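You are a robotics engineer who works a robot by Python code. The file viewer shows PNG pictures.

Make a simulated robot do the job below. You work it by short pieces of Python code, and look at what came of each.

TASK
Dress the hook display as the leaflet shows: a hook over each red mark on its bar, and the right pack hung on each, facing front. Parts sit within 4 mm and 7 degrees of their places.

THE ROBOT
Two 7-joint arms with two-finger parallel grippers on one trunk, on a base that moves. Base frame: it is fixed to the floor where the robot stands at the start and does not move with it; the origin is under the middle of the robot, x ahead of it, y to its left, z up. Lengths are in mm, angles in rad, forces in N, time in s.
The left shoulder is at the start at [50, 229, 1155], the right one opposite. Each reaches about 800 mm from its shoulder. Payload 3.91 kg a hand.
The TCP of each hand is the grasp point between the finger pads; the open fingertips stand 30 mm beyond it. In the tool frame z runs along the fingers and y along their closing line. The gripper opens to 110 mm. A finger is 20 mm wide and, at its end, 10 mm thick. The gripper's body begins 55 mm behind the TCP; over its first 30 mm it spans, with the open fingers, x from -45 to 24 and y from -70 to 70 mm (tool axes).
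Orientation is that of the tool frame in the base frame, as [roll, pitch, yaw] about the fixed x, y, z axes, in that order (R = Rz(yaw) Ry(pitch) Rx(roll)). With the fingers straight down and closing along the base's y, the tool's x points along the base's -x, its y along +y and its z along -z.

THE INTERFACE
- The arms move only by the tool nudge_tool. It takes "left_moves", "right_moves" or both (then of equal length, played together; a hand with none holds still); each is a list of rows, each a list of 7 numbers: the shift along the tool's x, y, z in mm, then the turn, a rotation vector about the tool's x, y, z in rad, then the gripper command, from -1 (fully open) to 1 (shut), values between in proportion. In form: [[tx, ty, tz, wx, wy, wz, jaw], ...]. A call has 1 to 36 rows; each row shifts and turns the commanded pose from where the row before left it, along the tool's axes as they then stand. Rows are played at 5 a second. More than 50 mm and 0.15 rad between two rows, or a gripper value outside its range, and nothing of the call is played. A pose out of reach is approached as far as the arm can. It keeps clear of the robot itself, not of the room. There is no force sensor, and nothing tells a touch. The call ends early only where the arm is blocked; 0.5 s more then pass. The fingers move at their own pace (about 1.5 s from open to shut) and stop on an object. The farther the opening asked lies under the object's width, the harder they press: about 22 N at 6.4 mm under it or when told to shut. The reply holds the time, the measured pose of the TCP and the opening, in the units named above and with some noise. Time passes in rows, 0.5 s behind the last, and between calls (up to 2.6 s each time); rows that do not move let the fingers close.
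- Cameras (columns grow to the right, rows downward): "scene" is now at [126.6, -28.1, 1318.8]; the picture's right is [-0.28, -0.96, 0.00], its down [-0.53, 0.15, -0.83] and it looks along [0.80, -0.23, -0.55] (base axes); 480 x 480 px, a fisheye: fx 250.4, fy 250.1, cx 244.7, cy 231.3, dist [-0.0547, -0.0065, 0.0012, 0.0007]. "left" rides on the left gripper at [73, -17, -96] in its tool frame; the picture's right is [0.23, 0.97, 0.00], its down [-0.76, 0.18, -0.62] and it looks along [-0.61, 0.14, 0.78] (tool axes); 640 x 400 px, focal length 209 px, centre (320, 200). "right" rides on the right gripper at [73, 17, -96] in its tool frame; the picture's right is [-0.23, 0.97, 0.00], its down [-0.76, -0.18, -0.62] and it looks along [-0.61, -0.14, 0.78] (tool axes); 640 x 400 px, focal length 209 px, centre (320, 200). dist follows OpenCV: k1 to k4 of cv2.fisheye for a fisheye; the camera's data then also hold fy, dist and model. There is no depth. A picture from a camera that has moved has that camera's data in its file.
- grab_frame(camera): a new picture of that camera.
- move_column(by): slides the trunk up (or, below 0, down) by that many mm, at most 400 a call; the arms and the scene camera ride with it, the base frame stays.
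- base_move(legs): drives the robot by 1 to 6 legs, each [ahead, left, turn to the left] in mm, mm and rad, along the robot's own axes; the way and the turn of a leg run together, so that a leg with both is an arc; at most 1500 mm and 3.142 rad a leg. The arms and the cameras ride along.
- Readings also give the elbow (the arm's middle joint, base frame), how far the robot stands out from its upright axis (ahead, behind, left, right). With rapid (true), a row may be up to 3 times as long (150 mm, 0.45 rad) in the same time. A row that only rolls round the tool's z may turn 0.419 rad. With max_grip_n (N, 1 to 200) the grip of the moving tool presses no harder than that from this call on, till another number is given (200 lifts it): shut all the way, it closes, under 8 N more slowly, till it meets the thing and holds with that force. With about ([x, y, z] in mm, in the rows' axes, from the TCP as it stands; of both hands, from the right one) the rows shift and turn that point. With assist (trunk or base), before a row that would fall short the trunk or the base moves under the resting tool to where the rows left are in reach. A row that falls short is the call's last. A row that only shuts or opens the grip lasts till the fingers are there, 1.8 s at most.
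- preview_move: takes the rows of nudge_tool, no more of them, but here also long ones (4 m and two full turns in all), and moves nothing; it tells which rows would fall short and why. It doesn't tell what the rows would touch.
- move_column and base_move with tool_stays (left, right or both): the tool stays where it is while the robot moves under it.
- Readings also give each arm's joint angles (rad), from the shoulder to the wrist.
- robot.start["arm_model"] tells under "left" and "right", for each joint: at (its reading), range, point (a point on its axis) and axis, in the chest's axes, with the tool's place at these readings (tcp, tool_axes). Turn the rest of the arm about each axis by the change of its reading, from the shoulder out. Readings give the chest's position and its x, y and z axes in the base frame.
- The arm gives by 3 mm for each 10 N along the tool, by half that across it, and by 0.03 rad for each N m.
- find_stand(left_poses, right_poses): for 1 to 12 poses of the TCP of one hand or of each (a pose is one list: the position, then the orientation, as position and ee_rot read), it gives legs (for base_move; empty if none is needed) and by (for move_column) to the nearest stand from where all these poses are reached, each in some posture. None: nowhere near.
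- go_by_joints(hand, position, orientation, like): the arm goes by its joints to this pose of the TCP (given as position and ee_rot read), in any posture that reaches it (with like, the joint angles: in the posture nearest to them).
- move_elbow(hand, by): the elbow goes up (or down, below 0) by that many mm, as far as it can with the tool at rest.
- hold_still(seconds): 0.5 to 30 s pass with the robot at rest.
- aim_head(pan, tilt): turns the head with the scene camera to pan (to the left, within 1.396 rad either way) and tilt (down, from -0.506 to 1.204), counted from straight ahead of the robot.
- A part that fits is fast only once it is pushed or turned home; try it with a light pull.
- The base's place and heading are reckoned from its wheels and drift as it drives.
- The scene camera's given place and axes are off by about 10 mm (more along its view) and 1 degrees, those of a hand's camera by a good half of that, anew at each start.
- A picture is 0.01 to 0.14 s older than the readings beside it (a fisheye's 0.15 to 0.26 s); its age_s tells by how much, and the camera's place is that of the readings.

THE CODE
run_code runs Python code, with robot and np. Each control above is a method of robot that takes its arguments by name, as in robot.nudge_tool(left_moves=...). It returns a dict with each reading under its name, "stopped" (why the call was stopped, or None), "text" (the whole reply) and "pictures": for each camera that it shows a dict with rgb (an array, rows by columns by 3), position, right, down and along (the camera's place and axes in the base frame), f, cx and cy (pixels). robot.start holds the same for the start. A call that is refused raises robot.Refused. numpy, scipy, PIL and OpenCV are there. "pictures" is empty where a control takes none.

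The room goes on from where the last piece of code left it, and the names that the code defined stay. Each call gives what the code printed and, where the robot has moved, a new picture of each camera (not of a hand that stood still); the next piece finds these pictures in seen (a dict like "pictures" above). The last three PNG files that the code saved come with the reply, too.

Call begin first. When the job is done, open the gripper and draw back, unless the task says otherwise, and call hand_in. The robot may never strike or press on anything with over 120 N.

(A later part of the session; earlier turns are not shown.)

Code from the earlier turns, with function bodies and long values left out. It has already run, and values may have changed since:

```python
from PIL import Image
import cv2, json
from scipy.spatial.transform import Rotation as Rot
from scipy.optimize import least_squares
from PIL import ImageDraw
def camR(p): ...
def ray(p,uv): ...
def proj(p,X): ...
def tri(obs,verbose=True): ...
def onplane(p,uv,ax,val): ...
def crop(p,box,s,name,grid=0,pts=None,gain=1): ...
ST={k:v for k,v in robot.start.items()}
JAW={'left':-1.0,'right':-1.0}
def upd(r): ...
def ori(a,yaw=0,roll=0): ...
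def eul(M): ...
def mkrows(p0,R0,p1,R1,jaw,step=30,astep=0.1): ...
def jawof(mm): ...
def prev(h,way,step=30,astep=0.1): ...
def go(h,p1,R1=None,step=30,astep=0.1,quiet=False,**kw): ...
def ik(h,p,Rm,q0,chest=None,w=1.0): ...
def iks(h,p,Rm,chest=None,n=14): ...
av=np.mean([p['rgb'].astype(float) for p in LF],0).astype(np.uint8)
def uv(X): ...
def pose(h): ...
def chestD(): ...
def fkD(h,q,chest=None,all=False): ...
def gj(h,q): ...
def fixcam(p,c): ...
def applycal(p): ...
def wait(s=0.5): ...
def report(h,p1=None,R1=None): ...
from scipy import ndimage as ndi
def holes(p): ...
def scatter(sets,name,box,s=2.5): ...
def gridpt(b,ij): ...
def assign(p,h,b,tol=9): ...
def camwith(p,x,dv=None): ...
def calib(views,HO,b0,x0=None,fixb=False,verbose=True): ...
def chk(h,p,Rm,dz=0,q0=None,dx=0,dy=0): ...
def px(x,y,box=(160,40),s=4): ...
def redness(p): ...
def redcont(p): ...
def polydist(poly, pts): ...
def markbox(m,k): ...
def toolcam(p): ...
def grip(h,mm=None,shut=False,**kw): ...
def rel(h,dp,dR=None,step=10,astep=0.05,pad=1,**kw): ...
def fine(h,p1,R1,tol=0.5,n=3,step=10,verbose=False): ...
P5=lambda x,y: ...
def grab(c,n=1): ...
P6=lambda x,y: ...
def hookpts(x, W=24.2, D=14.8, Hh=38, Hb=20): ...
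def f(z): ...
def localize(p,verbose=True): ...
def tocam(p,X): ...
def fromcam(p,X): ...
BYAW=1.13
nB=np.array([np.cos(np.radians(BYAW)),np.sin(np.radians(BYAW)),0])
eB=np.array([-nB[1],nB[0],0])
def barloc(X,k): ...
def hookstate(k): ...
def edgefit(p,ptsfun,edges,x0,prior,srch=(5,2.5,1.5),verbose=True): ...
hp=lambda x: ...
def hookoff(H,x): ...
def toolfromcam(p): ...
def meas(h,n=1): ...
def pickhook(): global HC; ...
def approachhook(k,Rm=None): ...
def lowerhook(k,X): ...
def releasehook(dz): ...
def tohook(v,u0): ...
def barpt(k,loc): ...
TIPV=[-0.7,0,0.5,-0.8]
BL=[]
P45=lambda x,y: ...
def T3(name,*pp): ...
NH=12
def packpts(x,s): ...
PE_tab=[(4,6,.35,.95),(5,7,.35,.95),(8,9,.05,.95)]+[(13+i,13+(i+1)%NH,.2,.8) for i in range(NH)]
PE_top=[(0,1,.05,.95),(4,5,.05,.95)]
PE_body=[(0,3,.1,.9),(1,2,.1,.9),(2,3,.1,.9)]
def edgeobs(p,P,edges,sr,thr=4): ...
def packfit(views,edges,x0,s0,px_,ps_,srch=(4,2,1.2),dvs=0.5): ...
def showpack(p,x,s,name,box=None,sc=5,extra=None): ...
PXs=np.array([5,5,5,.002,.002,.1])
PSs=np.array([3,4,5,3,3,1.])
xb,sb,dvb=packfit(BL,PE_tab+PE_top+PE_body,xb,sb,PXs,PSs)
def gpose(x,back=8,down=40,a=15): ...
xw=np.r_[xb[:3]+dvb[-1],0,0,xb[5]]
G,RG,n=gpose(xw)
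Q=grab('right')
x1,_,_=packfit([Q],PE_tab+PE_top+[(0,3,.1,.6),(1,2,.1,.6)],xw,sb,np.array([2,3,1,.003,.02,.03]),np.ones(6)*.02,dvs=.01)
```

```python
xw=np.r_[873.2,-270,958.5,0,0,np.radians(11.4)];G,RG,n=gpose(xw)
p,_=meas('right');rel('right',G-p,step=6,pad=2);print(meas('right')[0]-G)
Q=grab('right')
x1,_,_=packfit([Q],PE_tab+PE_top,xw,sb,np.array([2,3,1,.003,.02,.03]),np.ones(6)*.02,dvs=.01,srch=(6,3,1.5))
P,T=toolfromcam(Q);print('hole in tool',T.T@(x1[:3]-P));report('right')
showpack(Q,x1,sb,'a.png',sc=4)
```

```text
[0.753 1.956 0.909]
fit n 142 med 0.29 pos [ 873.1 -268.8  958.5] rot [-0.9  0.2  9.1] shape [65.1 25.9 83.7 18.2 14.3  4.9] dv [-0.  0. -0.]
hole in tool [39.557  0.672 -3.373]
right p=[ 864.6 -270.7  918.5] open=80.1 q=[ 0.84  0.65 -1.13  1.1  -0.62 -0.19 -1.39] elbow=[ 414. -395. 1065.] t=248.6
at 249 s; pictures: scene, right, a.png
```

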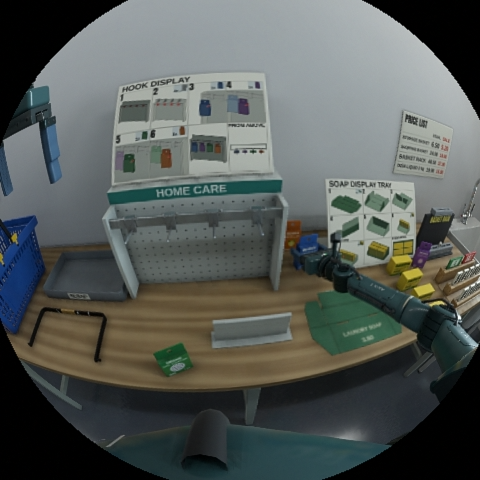

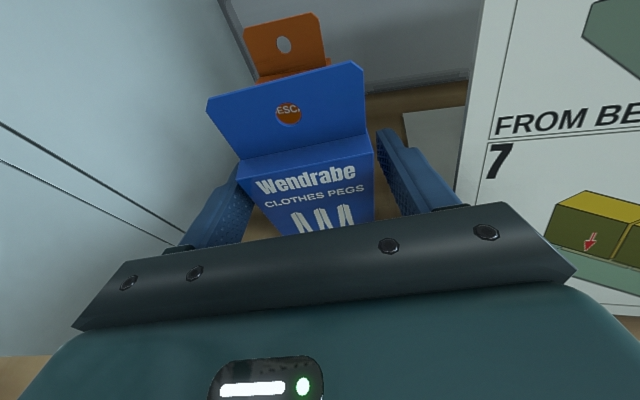

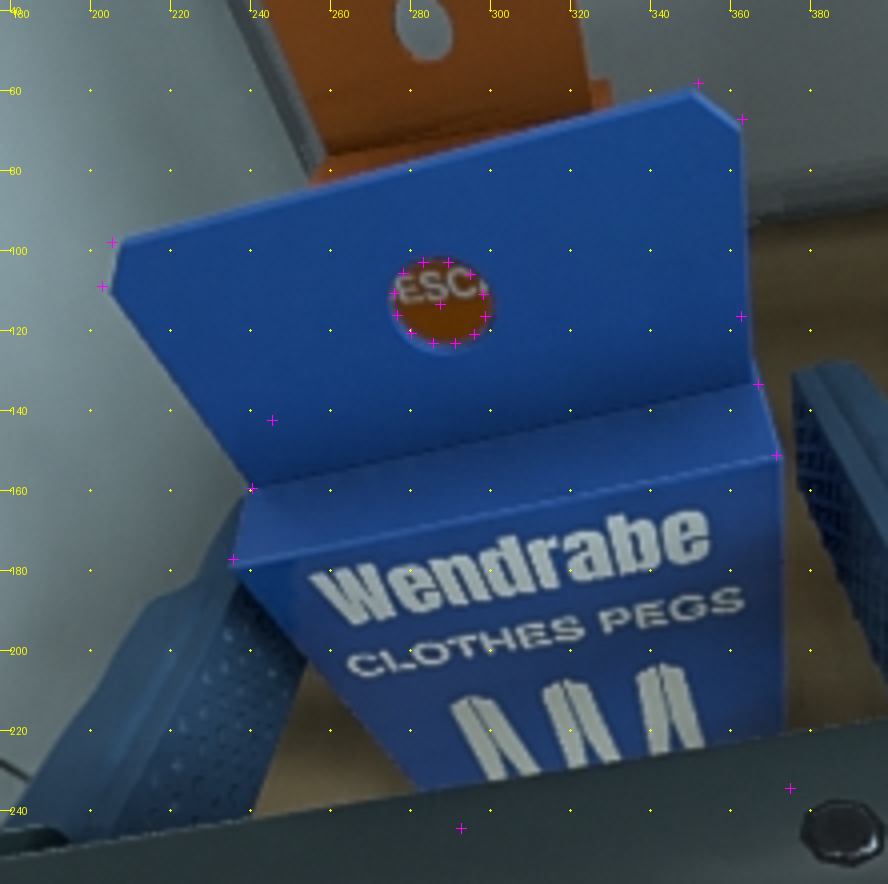

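```python
BL.append(Q)
grip('right',shut=True,max_grip_n=16);wait();Qa=grab('right');report('right')
rel('right',[0,0,20],step=5);rel('right',-n*60+[0,0,25],step=12);wait();Qb=grab('right');report('right')
crop(Qa,(180,40,400,260),4,'a.png',20);crop(Qb,(180,40,400,260),4,'b.png',20)
```

```text
opening 65.0
right p=[ 864.7 -270.5  918.5] open=65.0 q=[ 0.84  0.65 -1.13  1.1  -0.62 -0.19 -1.39] elbow=[ 414. -395. 1065.] t=250.4
right p=[ 807.1 -284.1  961.5] open=65.0 q=[ 0.88  0.93 -1.28  1.51 -0.43 -0.37 -1.43] elbow=[ 377. -459. 1106.] t=253.7
at 254 s; pictures: scene, right, a.png, b.png
```

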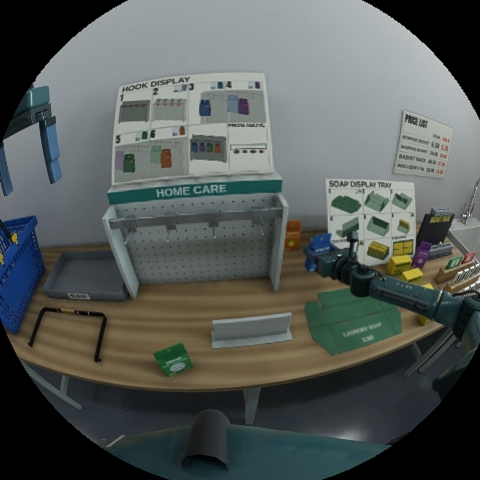

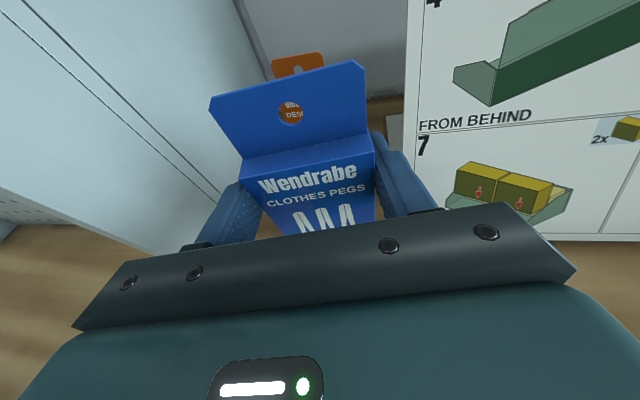

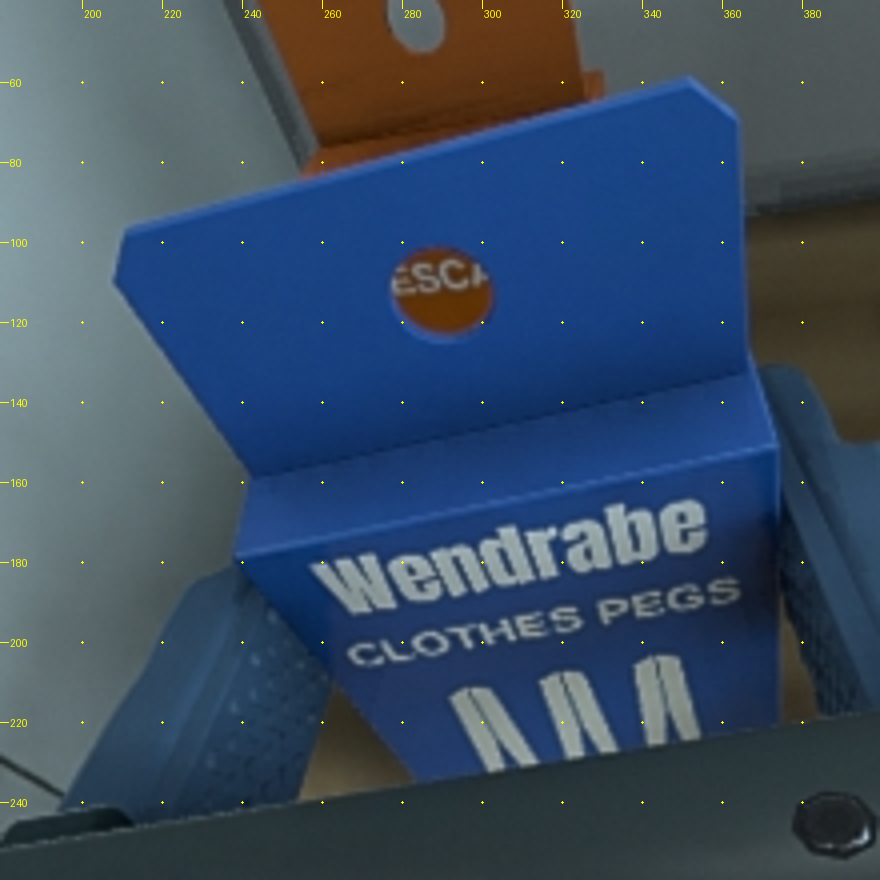

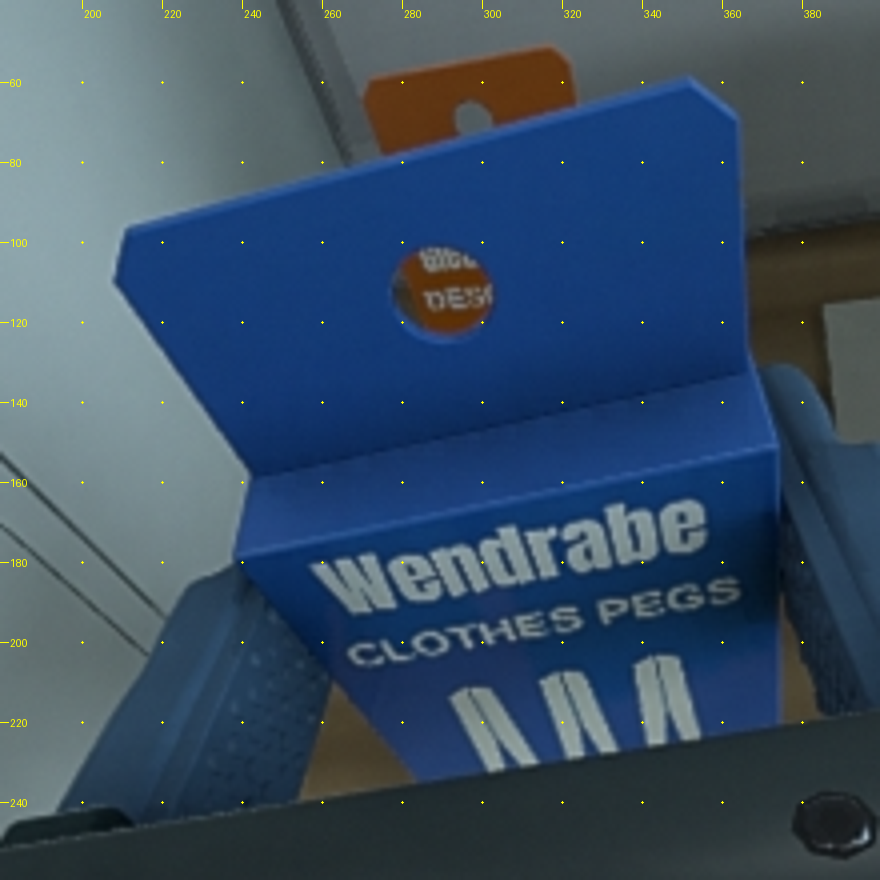

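```python
def packpts(x,s):
    W,D,Hb,hh,ht,rh,Wt=s;ch=4;t=-0.75
    M=[[-D/2,W/2,-hh],[-D/2,-W/2,-hh],[-D/2,-W/2,-hh-Hb],[-D/2,W/2,-hh-Hb],[t,Wt/2,-hh],[t,-Wt/2,-hh],[t,Wt/2,ht-ch],[t,-Wt/2,ht-ch],[-t,Wt/2-ch,ht],[-t,-Wt/2+ch,ht],[0,0,0],[D/2,W/2,-hh],[D/2,-W/2,-hh]]
    M+=[[t if np.sin(a)>0.1 else (-t if np.sin(a)<-0.1 else 0),rh*np.cos(a),rh*np.sin(a)] for a in np.arange(NH)*2*np.pi/NH]
    return np.array(M)@Rot.from_rotvec(x[3:6]).as_matrix().T+x[:3]
def packfit(views,edges,x0,s0,px_,ps_,srch=(4,2,1.2),dvs=0.5):
    nv=len(views);z=np.r_[x0,s0,np.zeros(3*nv)];z0=z.copy();pr=np.r_[px_,ps_,np.ones(3*nv)*dvs]
    if not isinstance(edges[0],list): edges=[edges]*nv
    for sr in srch:
        OB=[edgeobs(p,proj(p,packpts(z[:6],z[6:13])+z[13+3*k:16+3*k]),edges[k],sr) for k,p in enumerate(views)]
        def f(z):
            X=packpts(z[:6],z[6:13]);r=[]
            for k,(p,ob) in enumerate(zip(views,OB)):
                P=proj(p,X+z[13+3*k:16+3*k]);I=ob[:,0].astype(int);J=ob[:,1].astype(int)
                d=P[J]-P[I];n=np.c_[-d[:,1],d[:,0]]/np.linalg.norm(d,axis=1)[:,None]
                e=((ob[:,2:]-P[I])*n).sum(1)/0.6
                r.append(np.sign(e)*np.sqrt(2*(np.sqrt(1+e*e)-1))*0.5)
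            return np.concatenate(r+[(z-z0)/pr])
        r=least_squares(f,z,x_scale=pr);z=r.x
    n=sum(len(o) for o in OB)
    print('fit n',n,'med',(np.median(np.abs(r.fun[:n]))*1.2).round(2),'pos',z[:3].round(1),'rot',np.degrees(z[3:6]).round(1),'shape',z[6:13].round(1),'dv',z[13:].round(1) if nv>1 else '')
    return z[:6],z[6:13],z[13:].reshape(-1,3)
PSs=np.array([3,4,5,3,3,1.,3])
EA=PE_tab+PE_top+PE_body;EN=PE_tab+PE_top+[(0,3,.05,.35),(1,2,.05,.35)]
xb,sb,dvb=packfit(BL,[EA]*5+[EN],np.r_[872,-269,959,0,0,.19],np.array([65,26,85,18,14,5.2,64]),np.array([5,5,5,.005,.005,.1]),PSs)
def heldfit(Q,x0,s,name='a.png'):
    x,_,_=packfit([Q],EN,x0,s,np.array([3,3,.7,.01,.01,.03]),np.ones(7)*.02,dvs=.01,srch=(5,2.5,1.2))
    P,T=toolfromcam(Q);print('hole in tool',(T.T@(x[:3]-P)).round(1),'rel',(x[:3]-P).round(1))
    showpack(Q,x,s,name,sc=4);return x
xh=heldfit(Qa,np.r_[xb[:3]+dvb[-1],0,0,np.radians(11.4)],sb)
PC=tocam(Qa,packpts(xh,sb))
R15=ori(15,1.1)
go('right',[690,-290,1050],ori(15,5),step=20)
go('right',[650,-100,1055],R15,step=25)
go('right',[650,211,1055],R15,step=25);wait()
```

```text
fit n 821 med 0.29 pos [ 872.6 -269.2  958.7] rot [-0.1  0.1 11. ] shape [65.6 27.7 85.2 18.3 14.1  5.2 64. ] dv [ 0.  -0.1 -0.1  0.1  0.6  0.4 -0.5  0.6  0.1 -0.2  0.1 -0.3  0.4 -1.1 -0.1  0.2 -0.1 -0.1]
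fit n 183 med 0.37 pos [ 873.3 -269.7  958.5] rot [-0.5 -0.1 10.4] shape [65.6 27.7 85.2 18.3 14.1  5.2 64. ] dv 
hole in tool [39.5  1.8 -3.4] rel [ 7.1 -0.3 39.1]
right p=[ 688.5 -288.3 1051.5] open=65.0 q=[ 0.91  1.3  -1.3   2.15 -0.2  -0.77 -1.53] elbow=[ 303. -514. 1170.] t=255.8 err=[-1.5  1.7  1.5] rot=[ 0.15 -0.1  -0.19]
right p=[ 651.4  -99.9 1051.2] open=65.0 q=[ 0.93  0.67 -1.4   2.23 -0.27 -1.5  -1.7 ] elbow=[ 423. -400. 1080.] t=257.8 err=[ 1.4  0.1 -3.8] rot=[-0.07  0.06  0.29]
right p=[ 650.6  211.2 1056.7] open=65.0 q=[ 1.   -0.38 -1.47  1.28 -0.34 -1.61 -1.7 ] elbow=[ 458.  -93. 1082.] t=260.8 err=[0.6 0.2 1.7] rot=[-0.06 -0.17 -0.05]
at 261 s; pictures: scene, right, a.png
```

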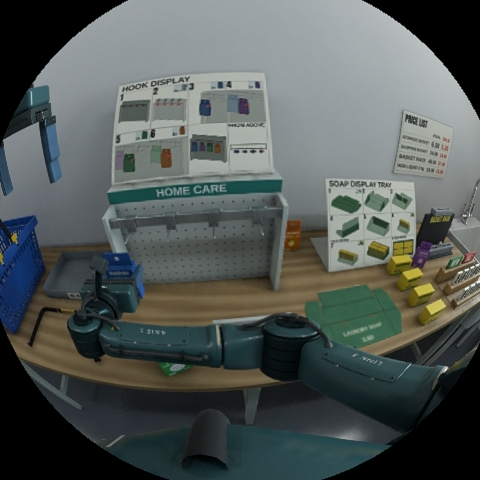

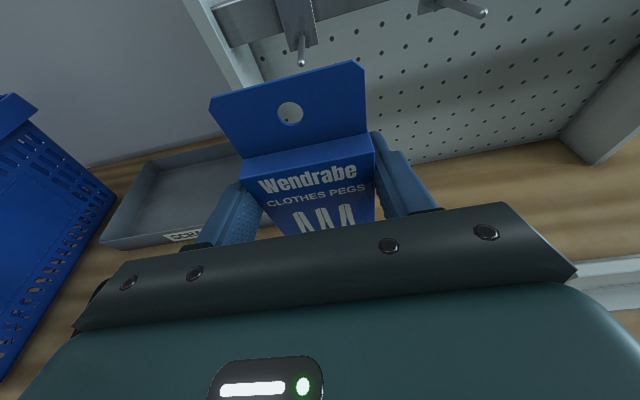

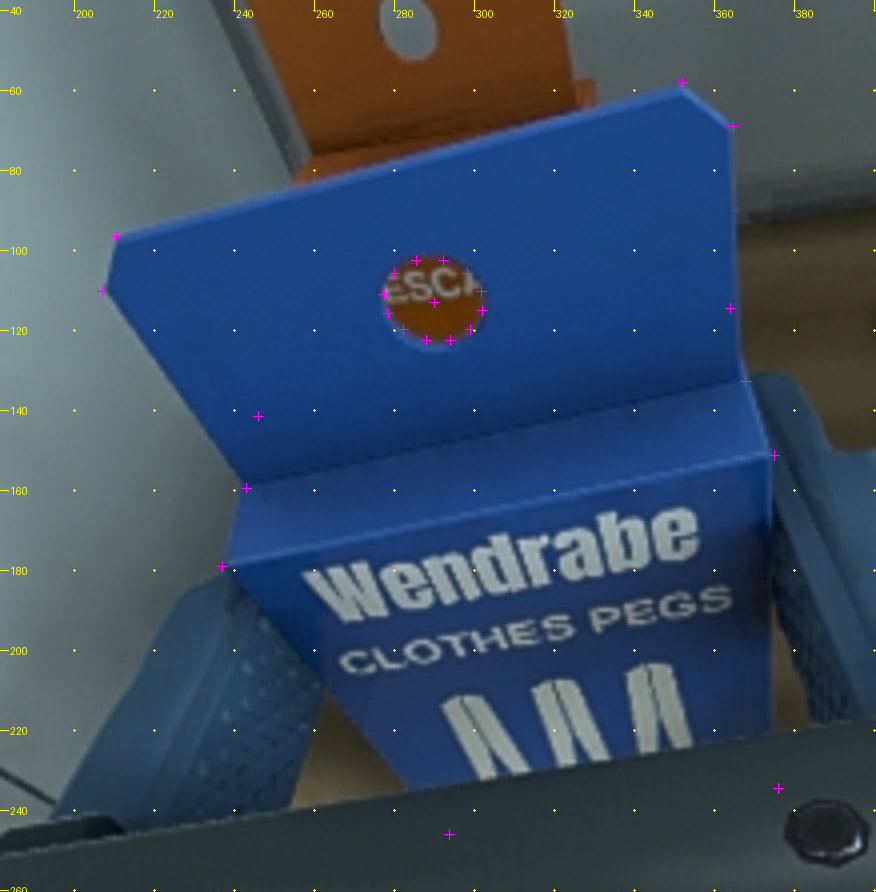

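```python
r=upd(robot.base_move(legs=[[0,90,0]],tool_stays='right'));report('right');wait()
def tipof(k): return np.array([-60.5,TIPV[k],-25.8])
def packstate(k,name=None):
    Q=grab('right');q=localize(Q);X=barloc(fromcam(q,PC),k)
    yaw=np.degrees(np.arctan2(X[1,0]-X[0,0],X[0,1]-X[1,1]));pit=np.degrees(np.arctan2(X[0,0]-X[3,0],X[0,2]-X[3,2]));rol=np.degrees(np.arctan2(X[0,2]-X[1,2],X[0,1]-X[1,1]))
    print('hole',X[10].round(2),'yaw %.1f pitch %.1f roll %.1f'%(yaw,pit,rol),'TCP',toolfromcam(Q)[0].round(1),'q',np.round(ST['right_joint angles'],2))
    if name: crop(Q,(190,20,390,200),5,name,20,pts=np.r_[proj(q,fromcam(q,PC)),[proj(q,barpt(k,tipof(k)))]])
    return Q,q,X[10]
Q,q,h=packstate(0,'a.png')
```

```text
right p=[ 650.3  212.9 1057.6] open=65.0 q=[ 0.98 -0.08 -1.46  1.66 -0.34 -1.69 -1.74] elbow=[ 475.  -87. 1060.] t=263.6
loc n 73 0 d [0.25 0.16 0.97] [-0.01  0.06  0.02] rms 0.06
hole [-117.13    1.76  -22.02] yaw -1.2 pitch -0.0 roll -0.3 TCP [ 650.8  212.3 1057.8] q [ 0.98 -0.08 -1.46  1.66 -0.34 -1.69 -1.74]
at 264 s; pictures: scene, left, a.png
```

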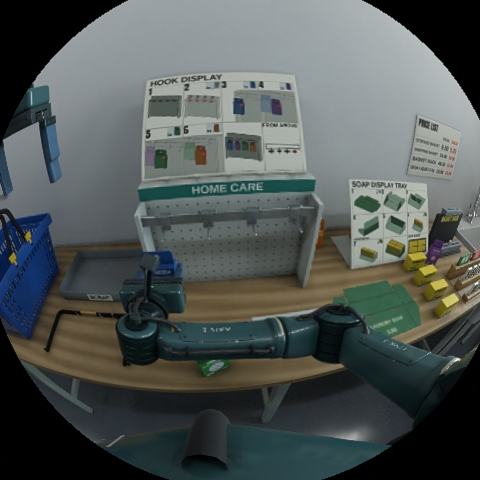

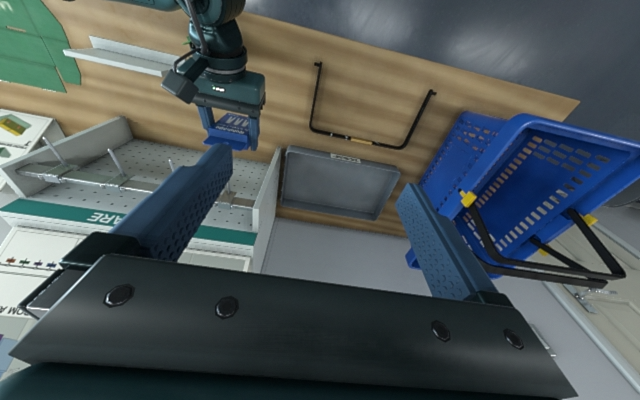

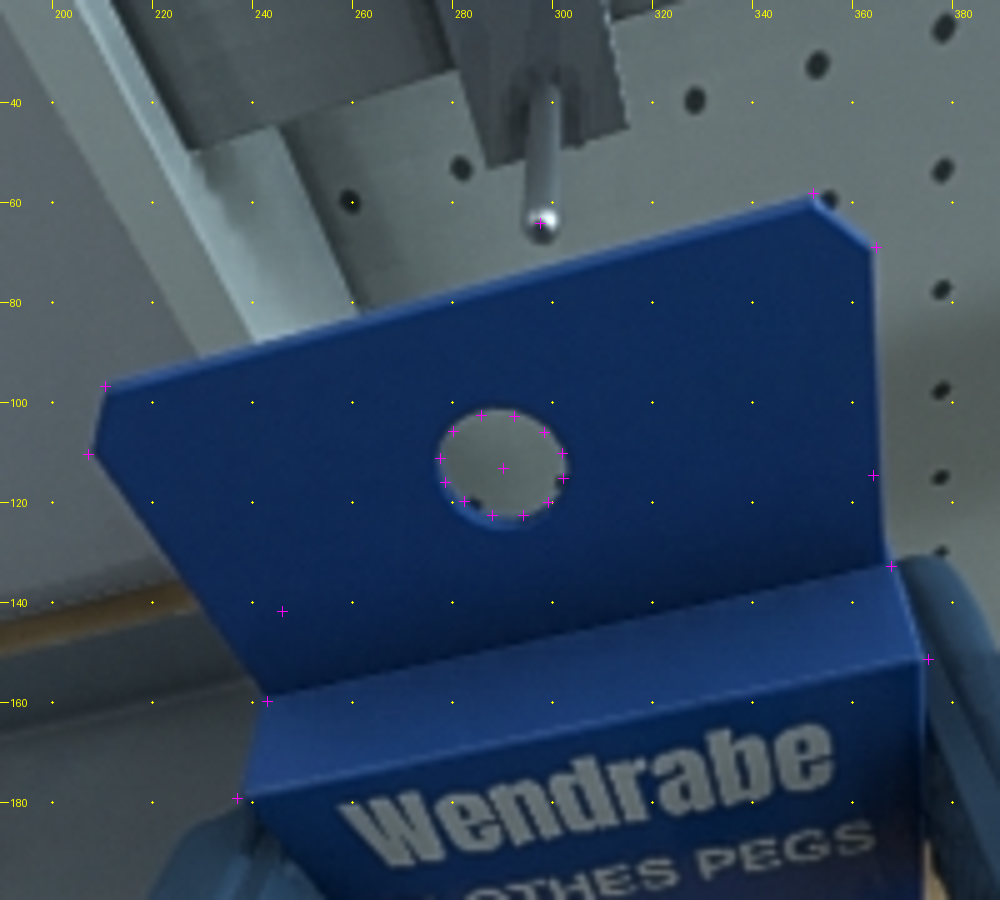

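```python
src=np.float32([[246.5,68.5],[361,35.7],[387.2,192.8],[279.3,213]])
dst=np.float32([[0,0],[1000,0],[1000,1500],[0,1500]])
Hm=cv2.getPerspectiveTransform(src,dst)
rect=cv2.warpPerspective(av,Hm,(1000,1500),flags=cv2.INTER_CUBIC)
crop(rect,(0,600,1000,1000),1.4,'a.png',50)
g=rect.astype(float).mean(2)
import itertools
def prof(x0,x1): return g[620:1000,x0:x1].mean(1)
im=Image.new('RGB',(1200,600),'white');d=ImageDraw.Draw(im)
for (x0,x1),col in [((813,821),'red'),((770,790),'orange'),((700,740),'gray'),((800,806),'blue')]:
    pr_=prof(x0,x1);d.line([(i*3,600-2.8*v) for i,v in enumerate(pr_)],fill=col)
for y in range(620,1000,20): d.line([((y-620)*3,590),((y-620)*3,600)],fill='black');d.text(((y-620)*3,578),str(y),fill='black')
im.save('b.png')
```

```text
at 264 s; pictures: a.png, b.png
```

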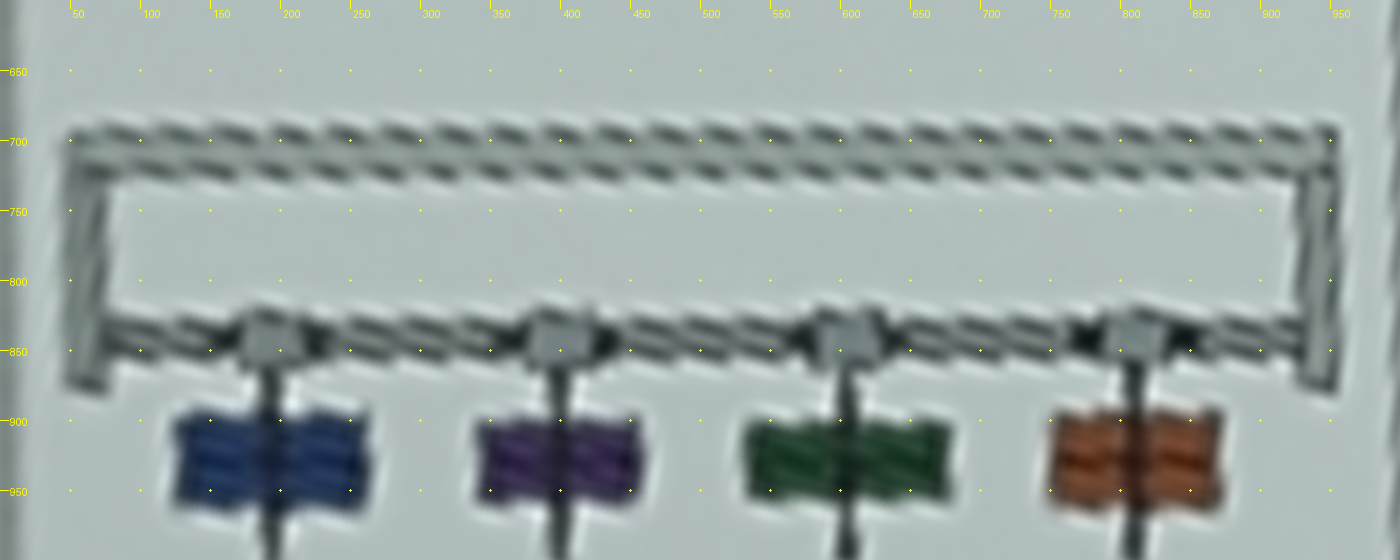

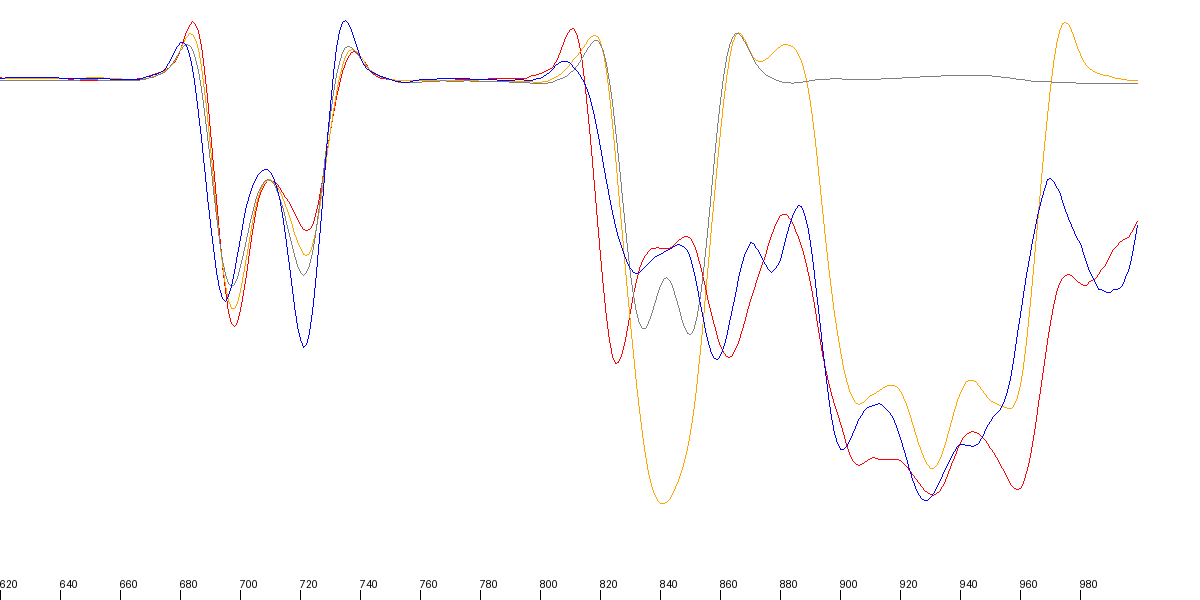

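```python
def toloc(k,h,target,step=5,g=1.0,dR=None):
    d=(np.array(target)-h)*g;return rel('right',nB*d[0]+eB*d[1]+[0,0,d[2]],dR,step=step,pad=3)
toloc(0,h,[-85,TIPV[0],-25.3],dR=Rot.from_euler('z',0.8,degrees=True).as_matrix())
Q,q,h=packstate(0)
toloc(0,h,[-70,TIPV[0],-25.5],step=3,g=np.array([1,.7,.7]))
Q,q,h=packstate(0,'a.png')
```

```text
loc n 70 0 d [0.3  0.61 0.06] [-0.02  0.1  -0.02] rms 0.06
hole [-84.73  -1.05 -26.72] yaw -0.2 pitch -0.1 roll -0.3 TCP [ 683.2  209.7 1054.1] q [ 1.   -0.06 -1.43  1.58 -0.31 -1.58 -1.74]
loc n 69 0 d [-0.48  1.38 -0.34] [ 0.    0.14 -0.09] rms 0.2
hole [-70.74   0.83 -25.85] yaw -0.2 pitch -0.0 roll -0.3 TCP [ 698.   211.1 1055.4] q [ 1.02 -0.07 -1.42  1.53 -0.3  -1.54 -1.74]
at 268 s; pictures: scene, right, a.png
```

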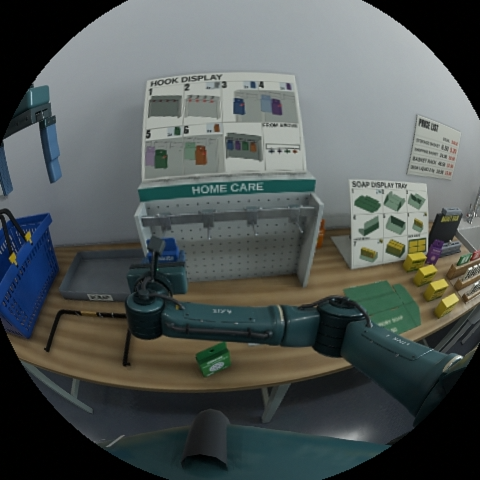

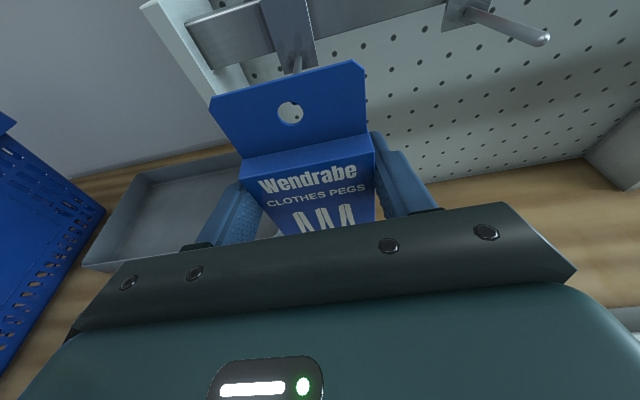

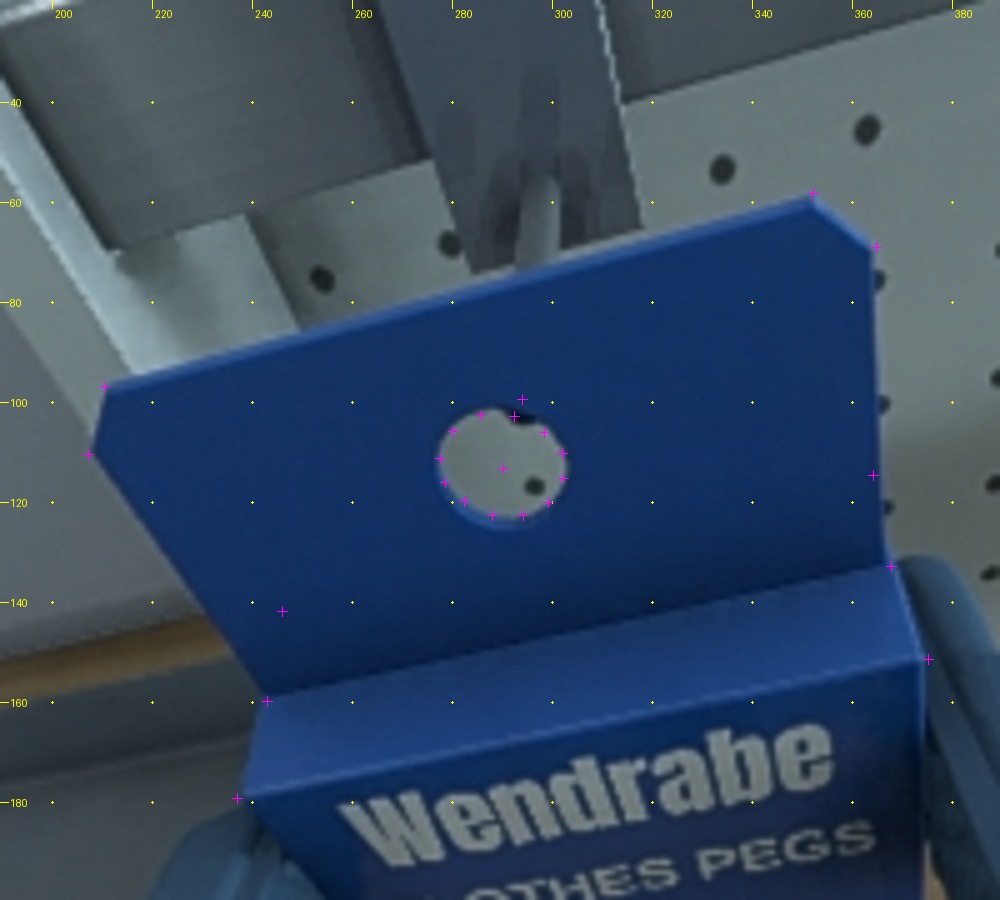

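```python
toloc(0,h,[-66,TIPV[0],-25.7],step=2,g=np.array([1,.7,.7]))
Q,q,h=packstate(0)
crop(Q,(260,80,320,140),8,'b.png',10)
toloc(0,h,[-57,TIPV[0],-26],step=1.5,g=np.array([1,.6,.6]))
Q,q,h=packstate(0,'a.png')
```

```text
loc n 69 0 d [ 1.16  0.81 -0.59] [-0.02  0.19  0.01] rms 0.07
hole [-65.36  -1.36 -25.32] yaw -0.2 pitch -0.0 roll -0.4 TCP [ 701.9  209.5 1056.2] q [ 1.02 -0.07 -1.41  1.52 -0.29 -1.52 -1.74]
loc n 66 0 d [ 0.31  0.32 -0.21] [-0.03 -0.04 -0.08] rms 0.06
hole [-56.94  -0.7  -25.69] yaw -0.2 pitch -0.1 roll -0.3 TCP [ 710.7  211.  1055.2] q [ 1.03 -0.07 -1.41  1.49 -0.28 -1.49 -1.74]
at 271 s; pictures: scene, right, b.png, a.png
```

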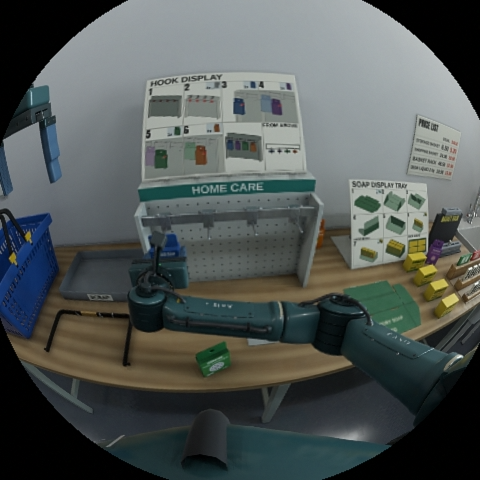

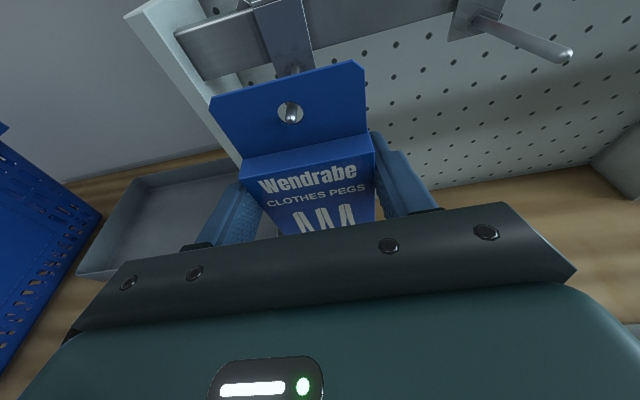

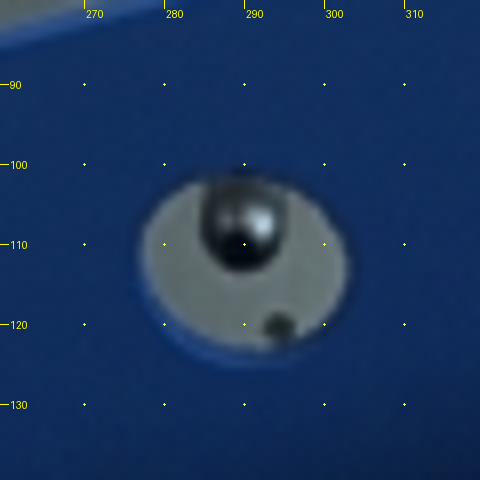

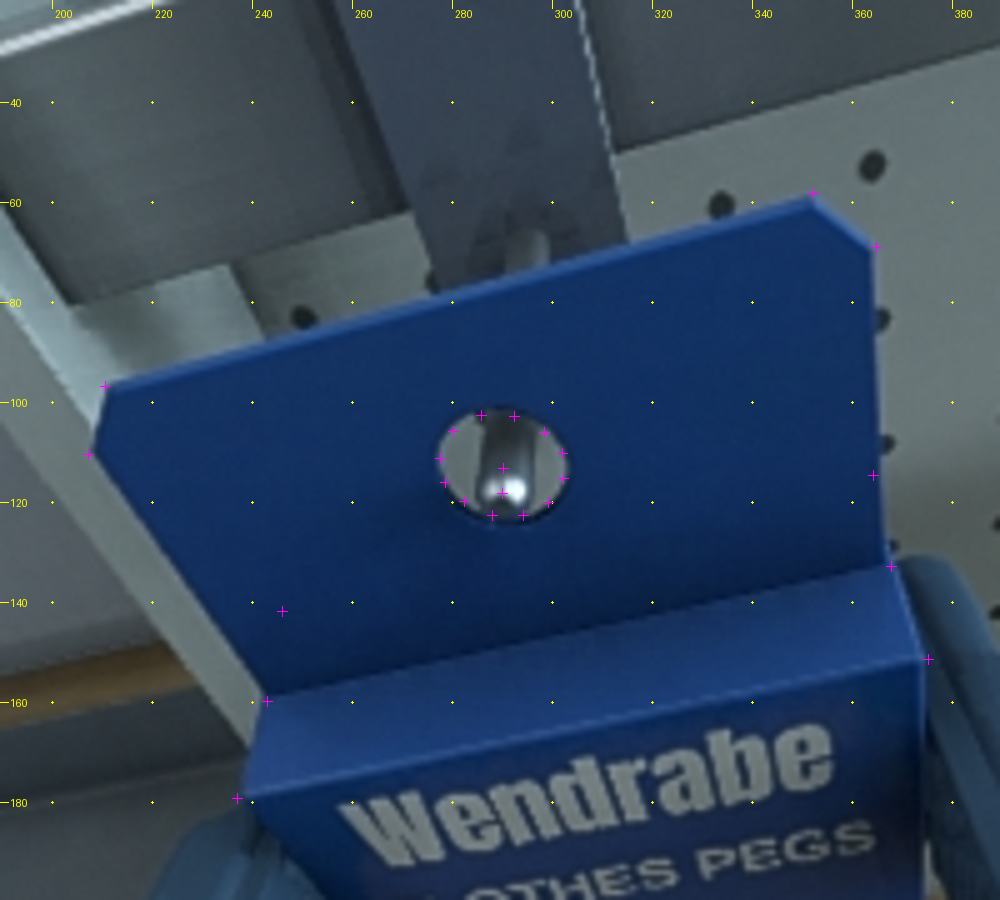

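```python
toloc(0,h,[-33,TIPV[0]*.6,-28.4],step=2.5,g=np.array([1,.6,1]))
Q,q,h=packstate(0)
toloc(0,h,[-31.7,TIPV[0]*.6,-30.6],step=1,g=np.array([.8,.6,.9]))
Q,q,h=packstate(0,'a.png')
```

```text
loc n 59 0 d [0.22 2.07 0.81] [-0.02  0.04 -0.05] rms 0.08
hole [-32.25  -0.78 -26.77] yaw -0.2 pitch -0.1 roll -0.3 TCP [ 735.7  209.6 1053.2] q [ 1.05 -0.09 -1.39  1.4  -0.27 -1.42 -1.73]
loc n 59 0 d [-0.37  1.5  -0.25] [-0.03  0.05 -0.01] rms 0.23
hole [-32.4   -0.82 -29.66] yaw -0.2 pitch -0.0 roll -0.4 TCP [ 736.1  210.  1051.4] q [ 1.04 -0.09 -1.4   1.4  -0.27 -1.42 -1.73]
at 275 s; pictures: scene, right, a.png
```

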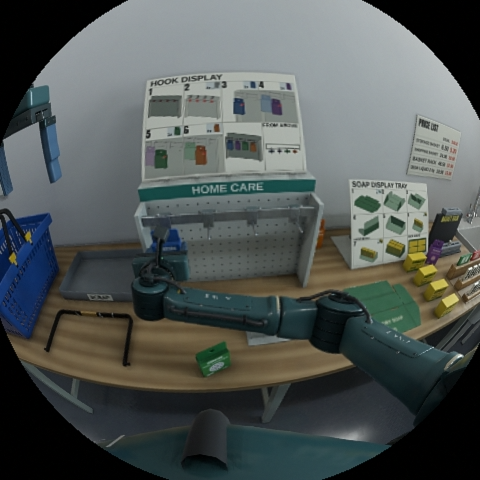

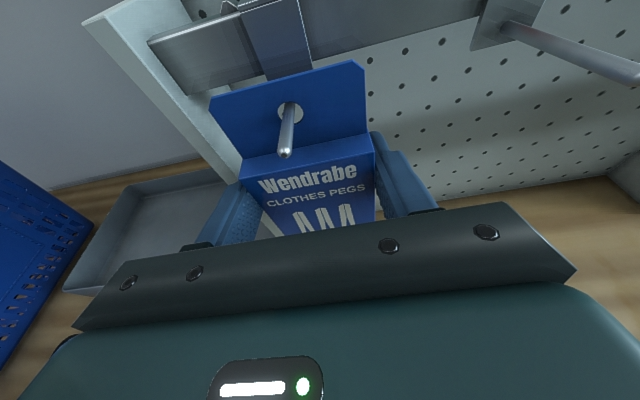

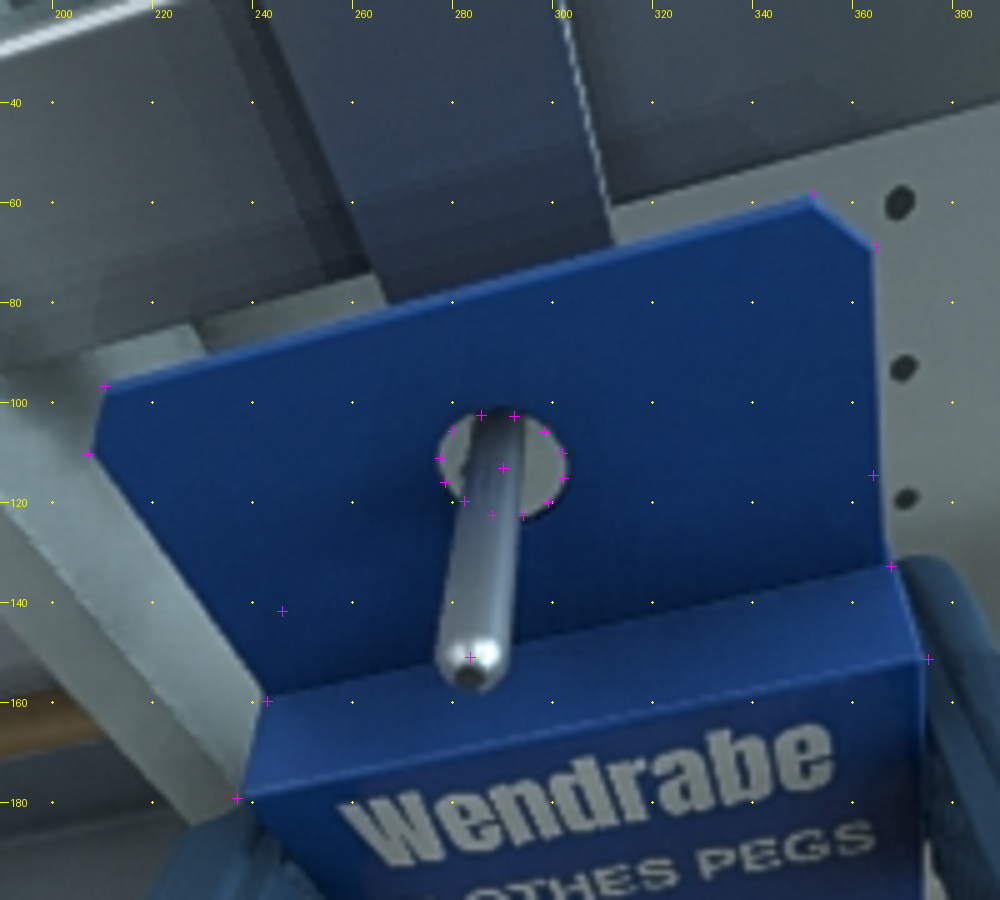

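```python
rel('right',[0.5,0,-1.2],step=1,pad=2)
Q,q,h=packstate(0)
grip('right',77);wait(1.0);Q,q,h=packstate(0,'a.png')
rel('right',-nB*65,step=6);wait(1.0)
Q=grab('right');q=localize(Q)
def hungfit(q,k,s,name,edges=None):
    x,_,_=packfit([q],edges or EA,np.r_[barpt(k,[-32,TIPV[k]*.5,-31.1]),0,0,np.radians(BYAW)],s,np.array([5,2,.5,.05,.05,.1]),np.ones(7)*.02,dvs=.01,srch=(6,3,1.2))
    print('hung at',barloc(x[:3],k).round(1),'rot',(np.degrees(x[3:])-[0,0,BYAW]).round(1));showpack(q,x,s,name,sc=4)
hungfit(q,0,sb,'b.png')
```

```text
loc n 61 0 d [0.46 0.26 0.44] [-0.1   0.21 -0.1 ] rms 0.06
hole [-31.95   0.01 -32.04] yaw -0.2 pitch -0.1 roll -0.4 TCP [ 736.   212.4 1048.5] q [ 1.04 -0.09 -1.4   1.39 -0.28 -1.41 -1.72]
opening 76.8
loc n 56 0 d [0.46 0.23 0.45] [-0.1   0.21 -0.1 ] rms 0.06
hole [-31.96   0.03 -32.03] yaw -0.2 pitch -0.1 roll -0.3 TCP [ 736.   212.4 1048.5] q [ 1.04 -0.09 -1.4   1.39 -0.28 -1.41 -1.72]
loc n 74 0 d [ 0.24  0.22 -0.57] [ 0.03  0.07 -0.02] rms 0.07
fit n 183 med 0.36 pos [ 742.6  210.5 1087.9] rot [ 0.1 -1.   0.1] shape [65.6 27.7 85.2 18.3 14.1  5.2 64. ] dv 
hung at [-32.5  -0.2 -31.9] rot [ 0.1 -1.  -1. ]
at 281 s; pictures: scene, right, a.png, b.png
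```

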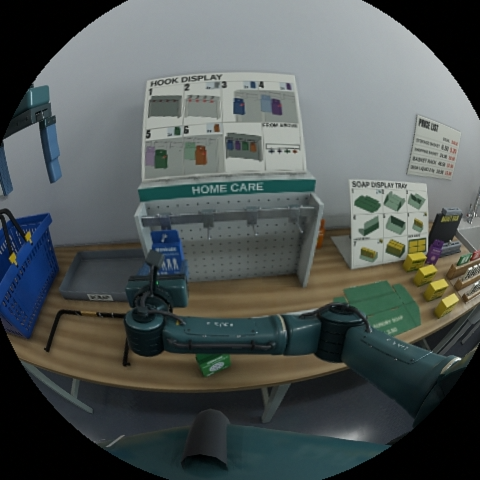

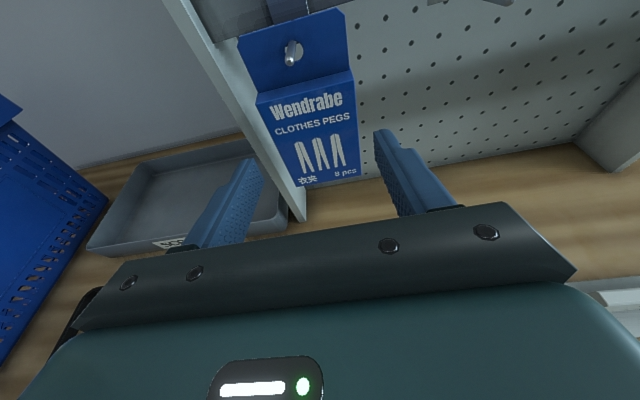

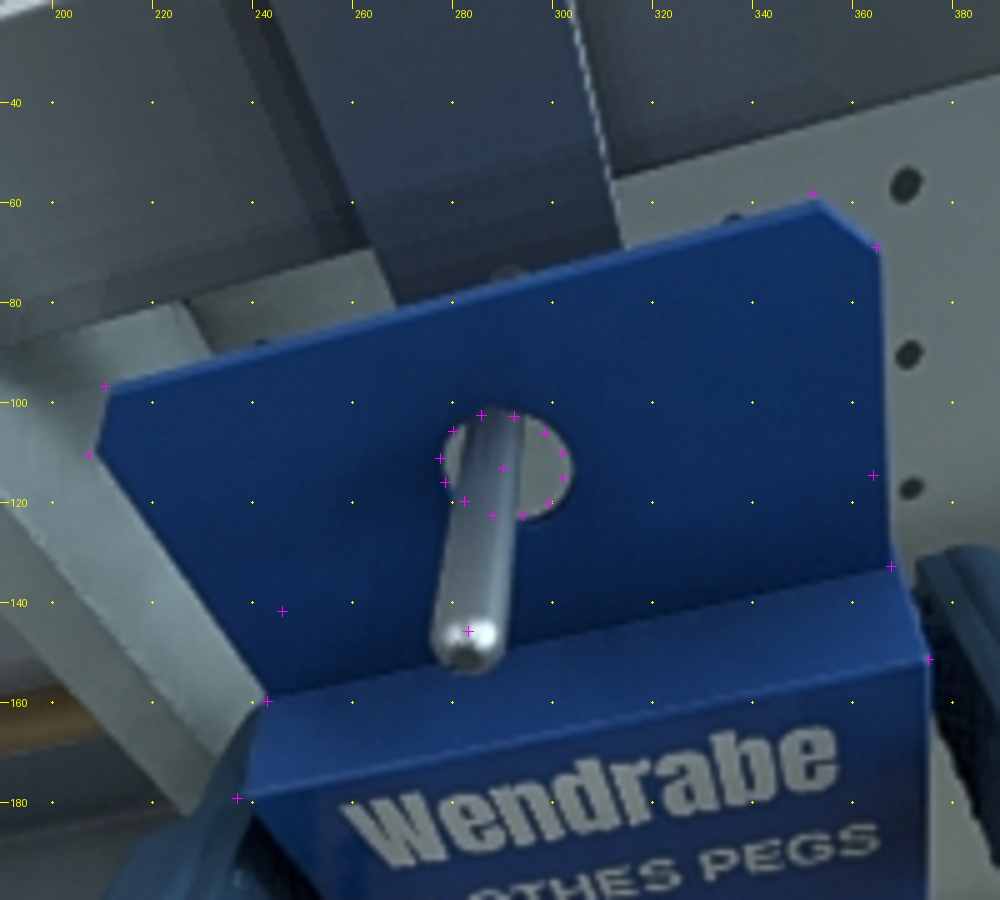

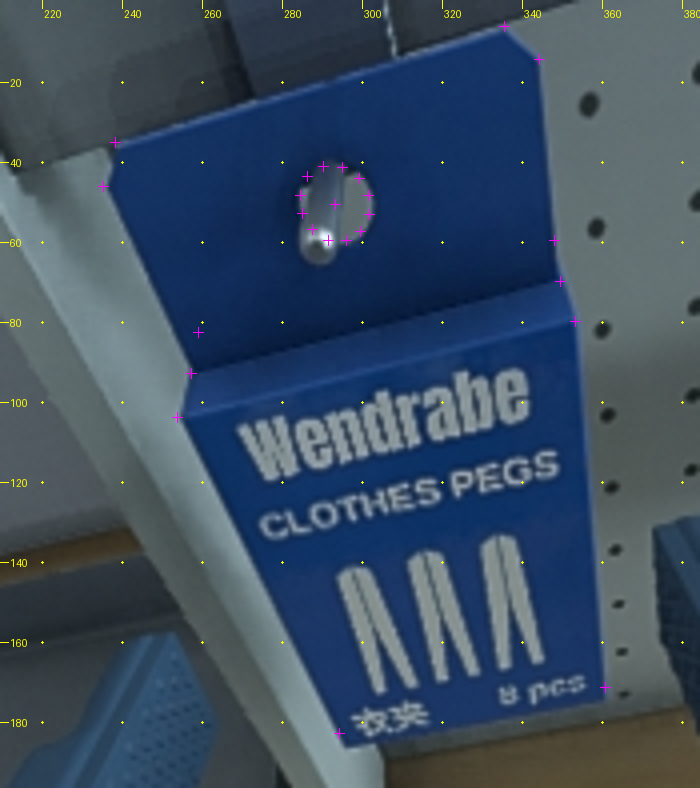

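```python
go('right',[630,190,1075],R15,step=15)
JAW['right']=-1
go('right',[630,-60,1100],ori(25,0),step=30)
r=upd(robot.base_move(legs=[[0,-620,0]]));print(ST['robot x, y, heading'],chestD()[0]);report('right');wait()
PU=[grab('right')]
```

```text
right p=[ 630.   189.8 1076.2] open=76.8 q=[ 0.98 -0.03 -1.44  1.82 -0.34 -1.77 -1.78] elbow=[ 474. -102. 1057.] t=282.5 err=[ 0.  -0.2  1.2] rot=[-0.04 -0.   -0.17]
right p=[ 632.2  -59.  1099.9] open=109.8 q=[ 0.92  0.8  -1.1   2.4   0.13 -1.59 -1.89] elbow=[ 407. -343. 1100.] t=284.8 err=[ 2.2  1.  -0.1] rot=[ 0.16 -0.03 -0.19]
[4.6, -570.3, -0.296] [ 169.924 -540.747 1229.5  ]
right p=[ 632.7 -694.2 1100.7] open=109.8 q=[ 0.92  0.8  -1.1   2.4   0.13 -1.6  -1.89] elbow=[ 405. -979. 1100.] t=290.6
at 291 s; pictures: scene, right, left
```

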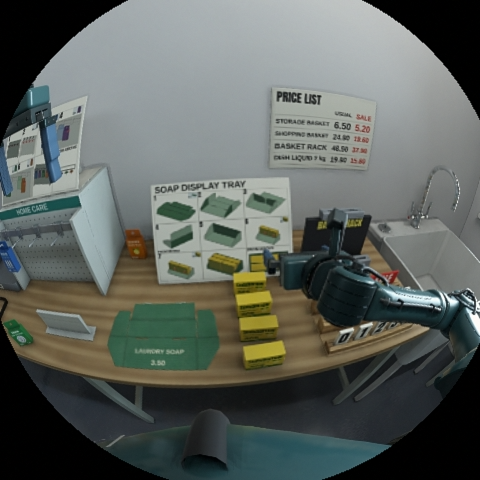

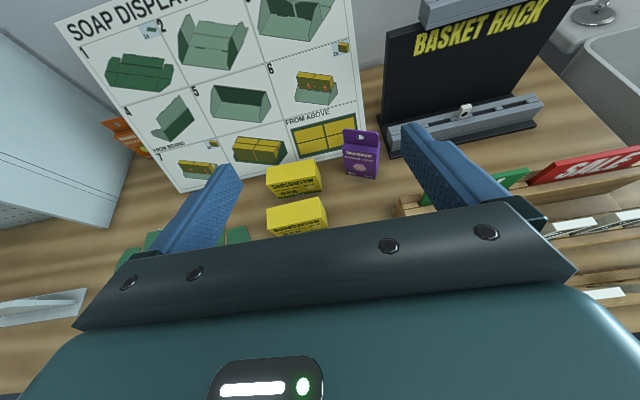

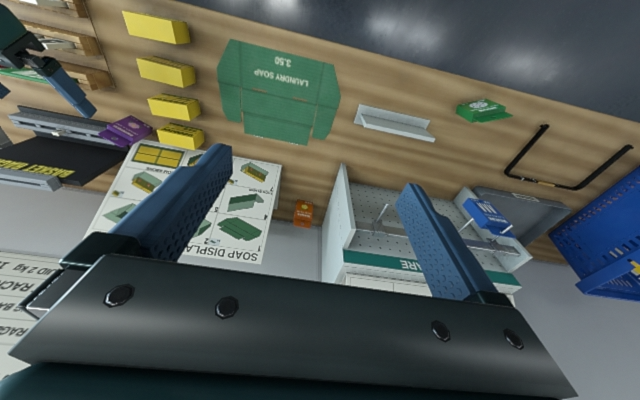

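```python
print(onplane(PU[0],(360,139),2,955),onplane(PU[0],(361,176),2,856))
for p,o in [([680,-790,1060],(30,0,0)),([700,-720,1020],(25,-10,0))]:
    go('right',p,ori(*o),step=20);wait();PU.append(grab('right'))
for i,n in zip((0,1,2),'abc'): crop(PU[i],(200,20,500,240),4,n+'.png',20)
```

```text
[ 777.547 -744.258  955.   ] [ 774.302 -742.102  856.   ]
right p=[ 678.3 -790.9 1061.2] open=109.8 q=[ 0.84  1.1  -1.02  2.23  0.31 -1.16 -1.94] elbow=[  343. -1037.  1135.] t=292.7 err=[-1.7 -0.9  1.2] rot=[0.25 0.01 0.24]
right p=[ 700.5 -719.  1018.5] open=109.8 q=[ 0.81  0.71 -1.14  2.06 -0.08 -1.45 -1.79] elbow=[ 406. -956. 1064.] t=294.6 err=[ 0.5  1.  -1.5] rot=[-0.07  0.1  -0.17]
at 295 s; pictures: scene, right, a.png, b.png, c.png
```

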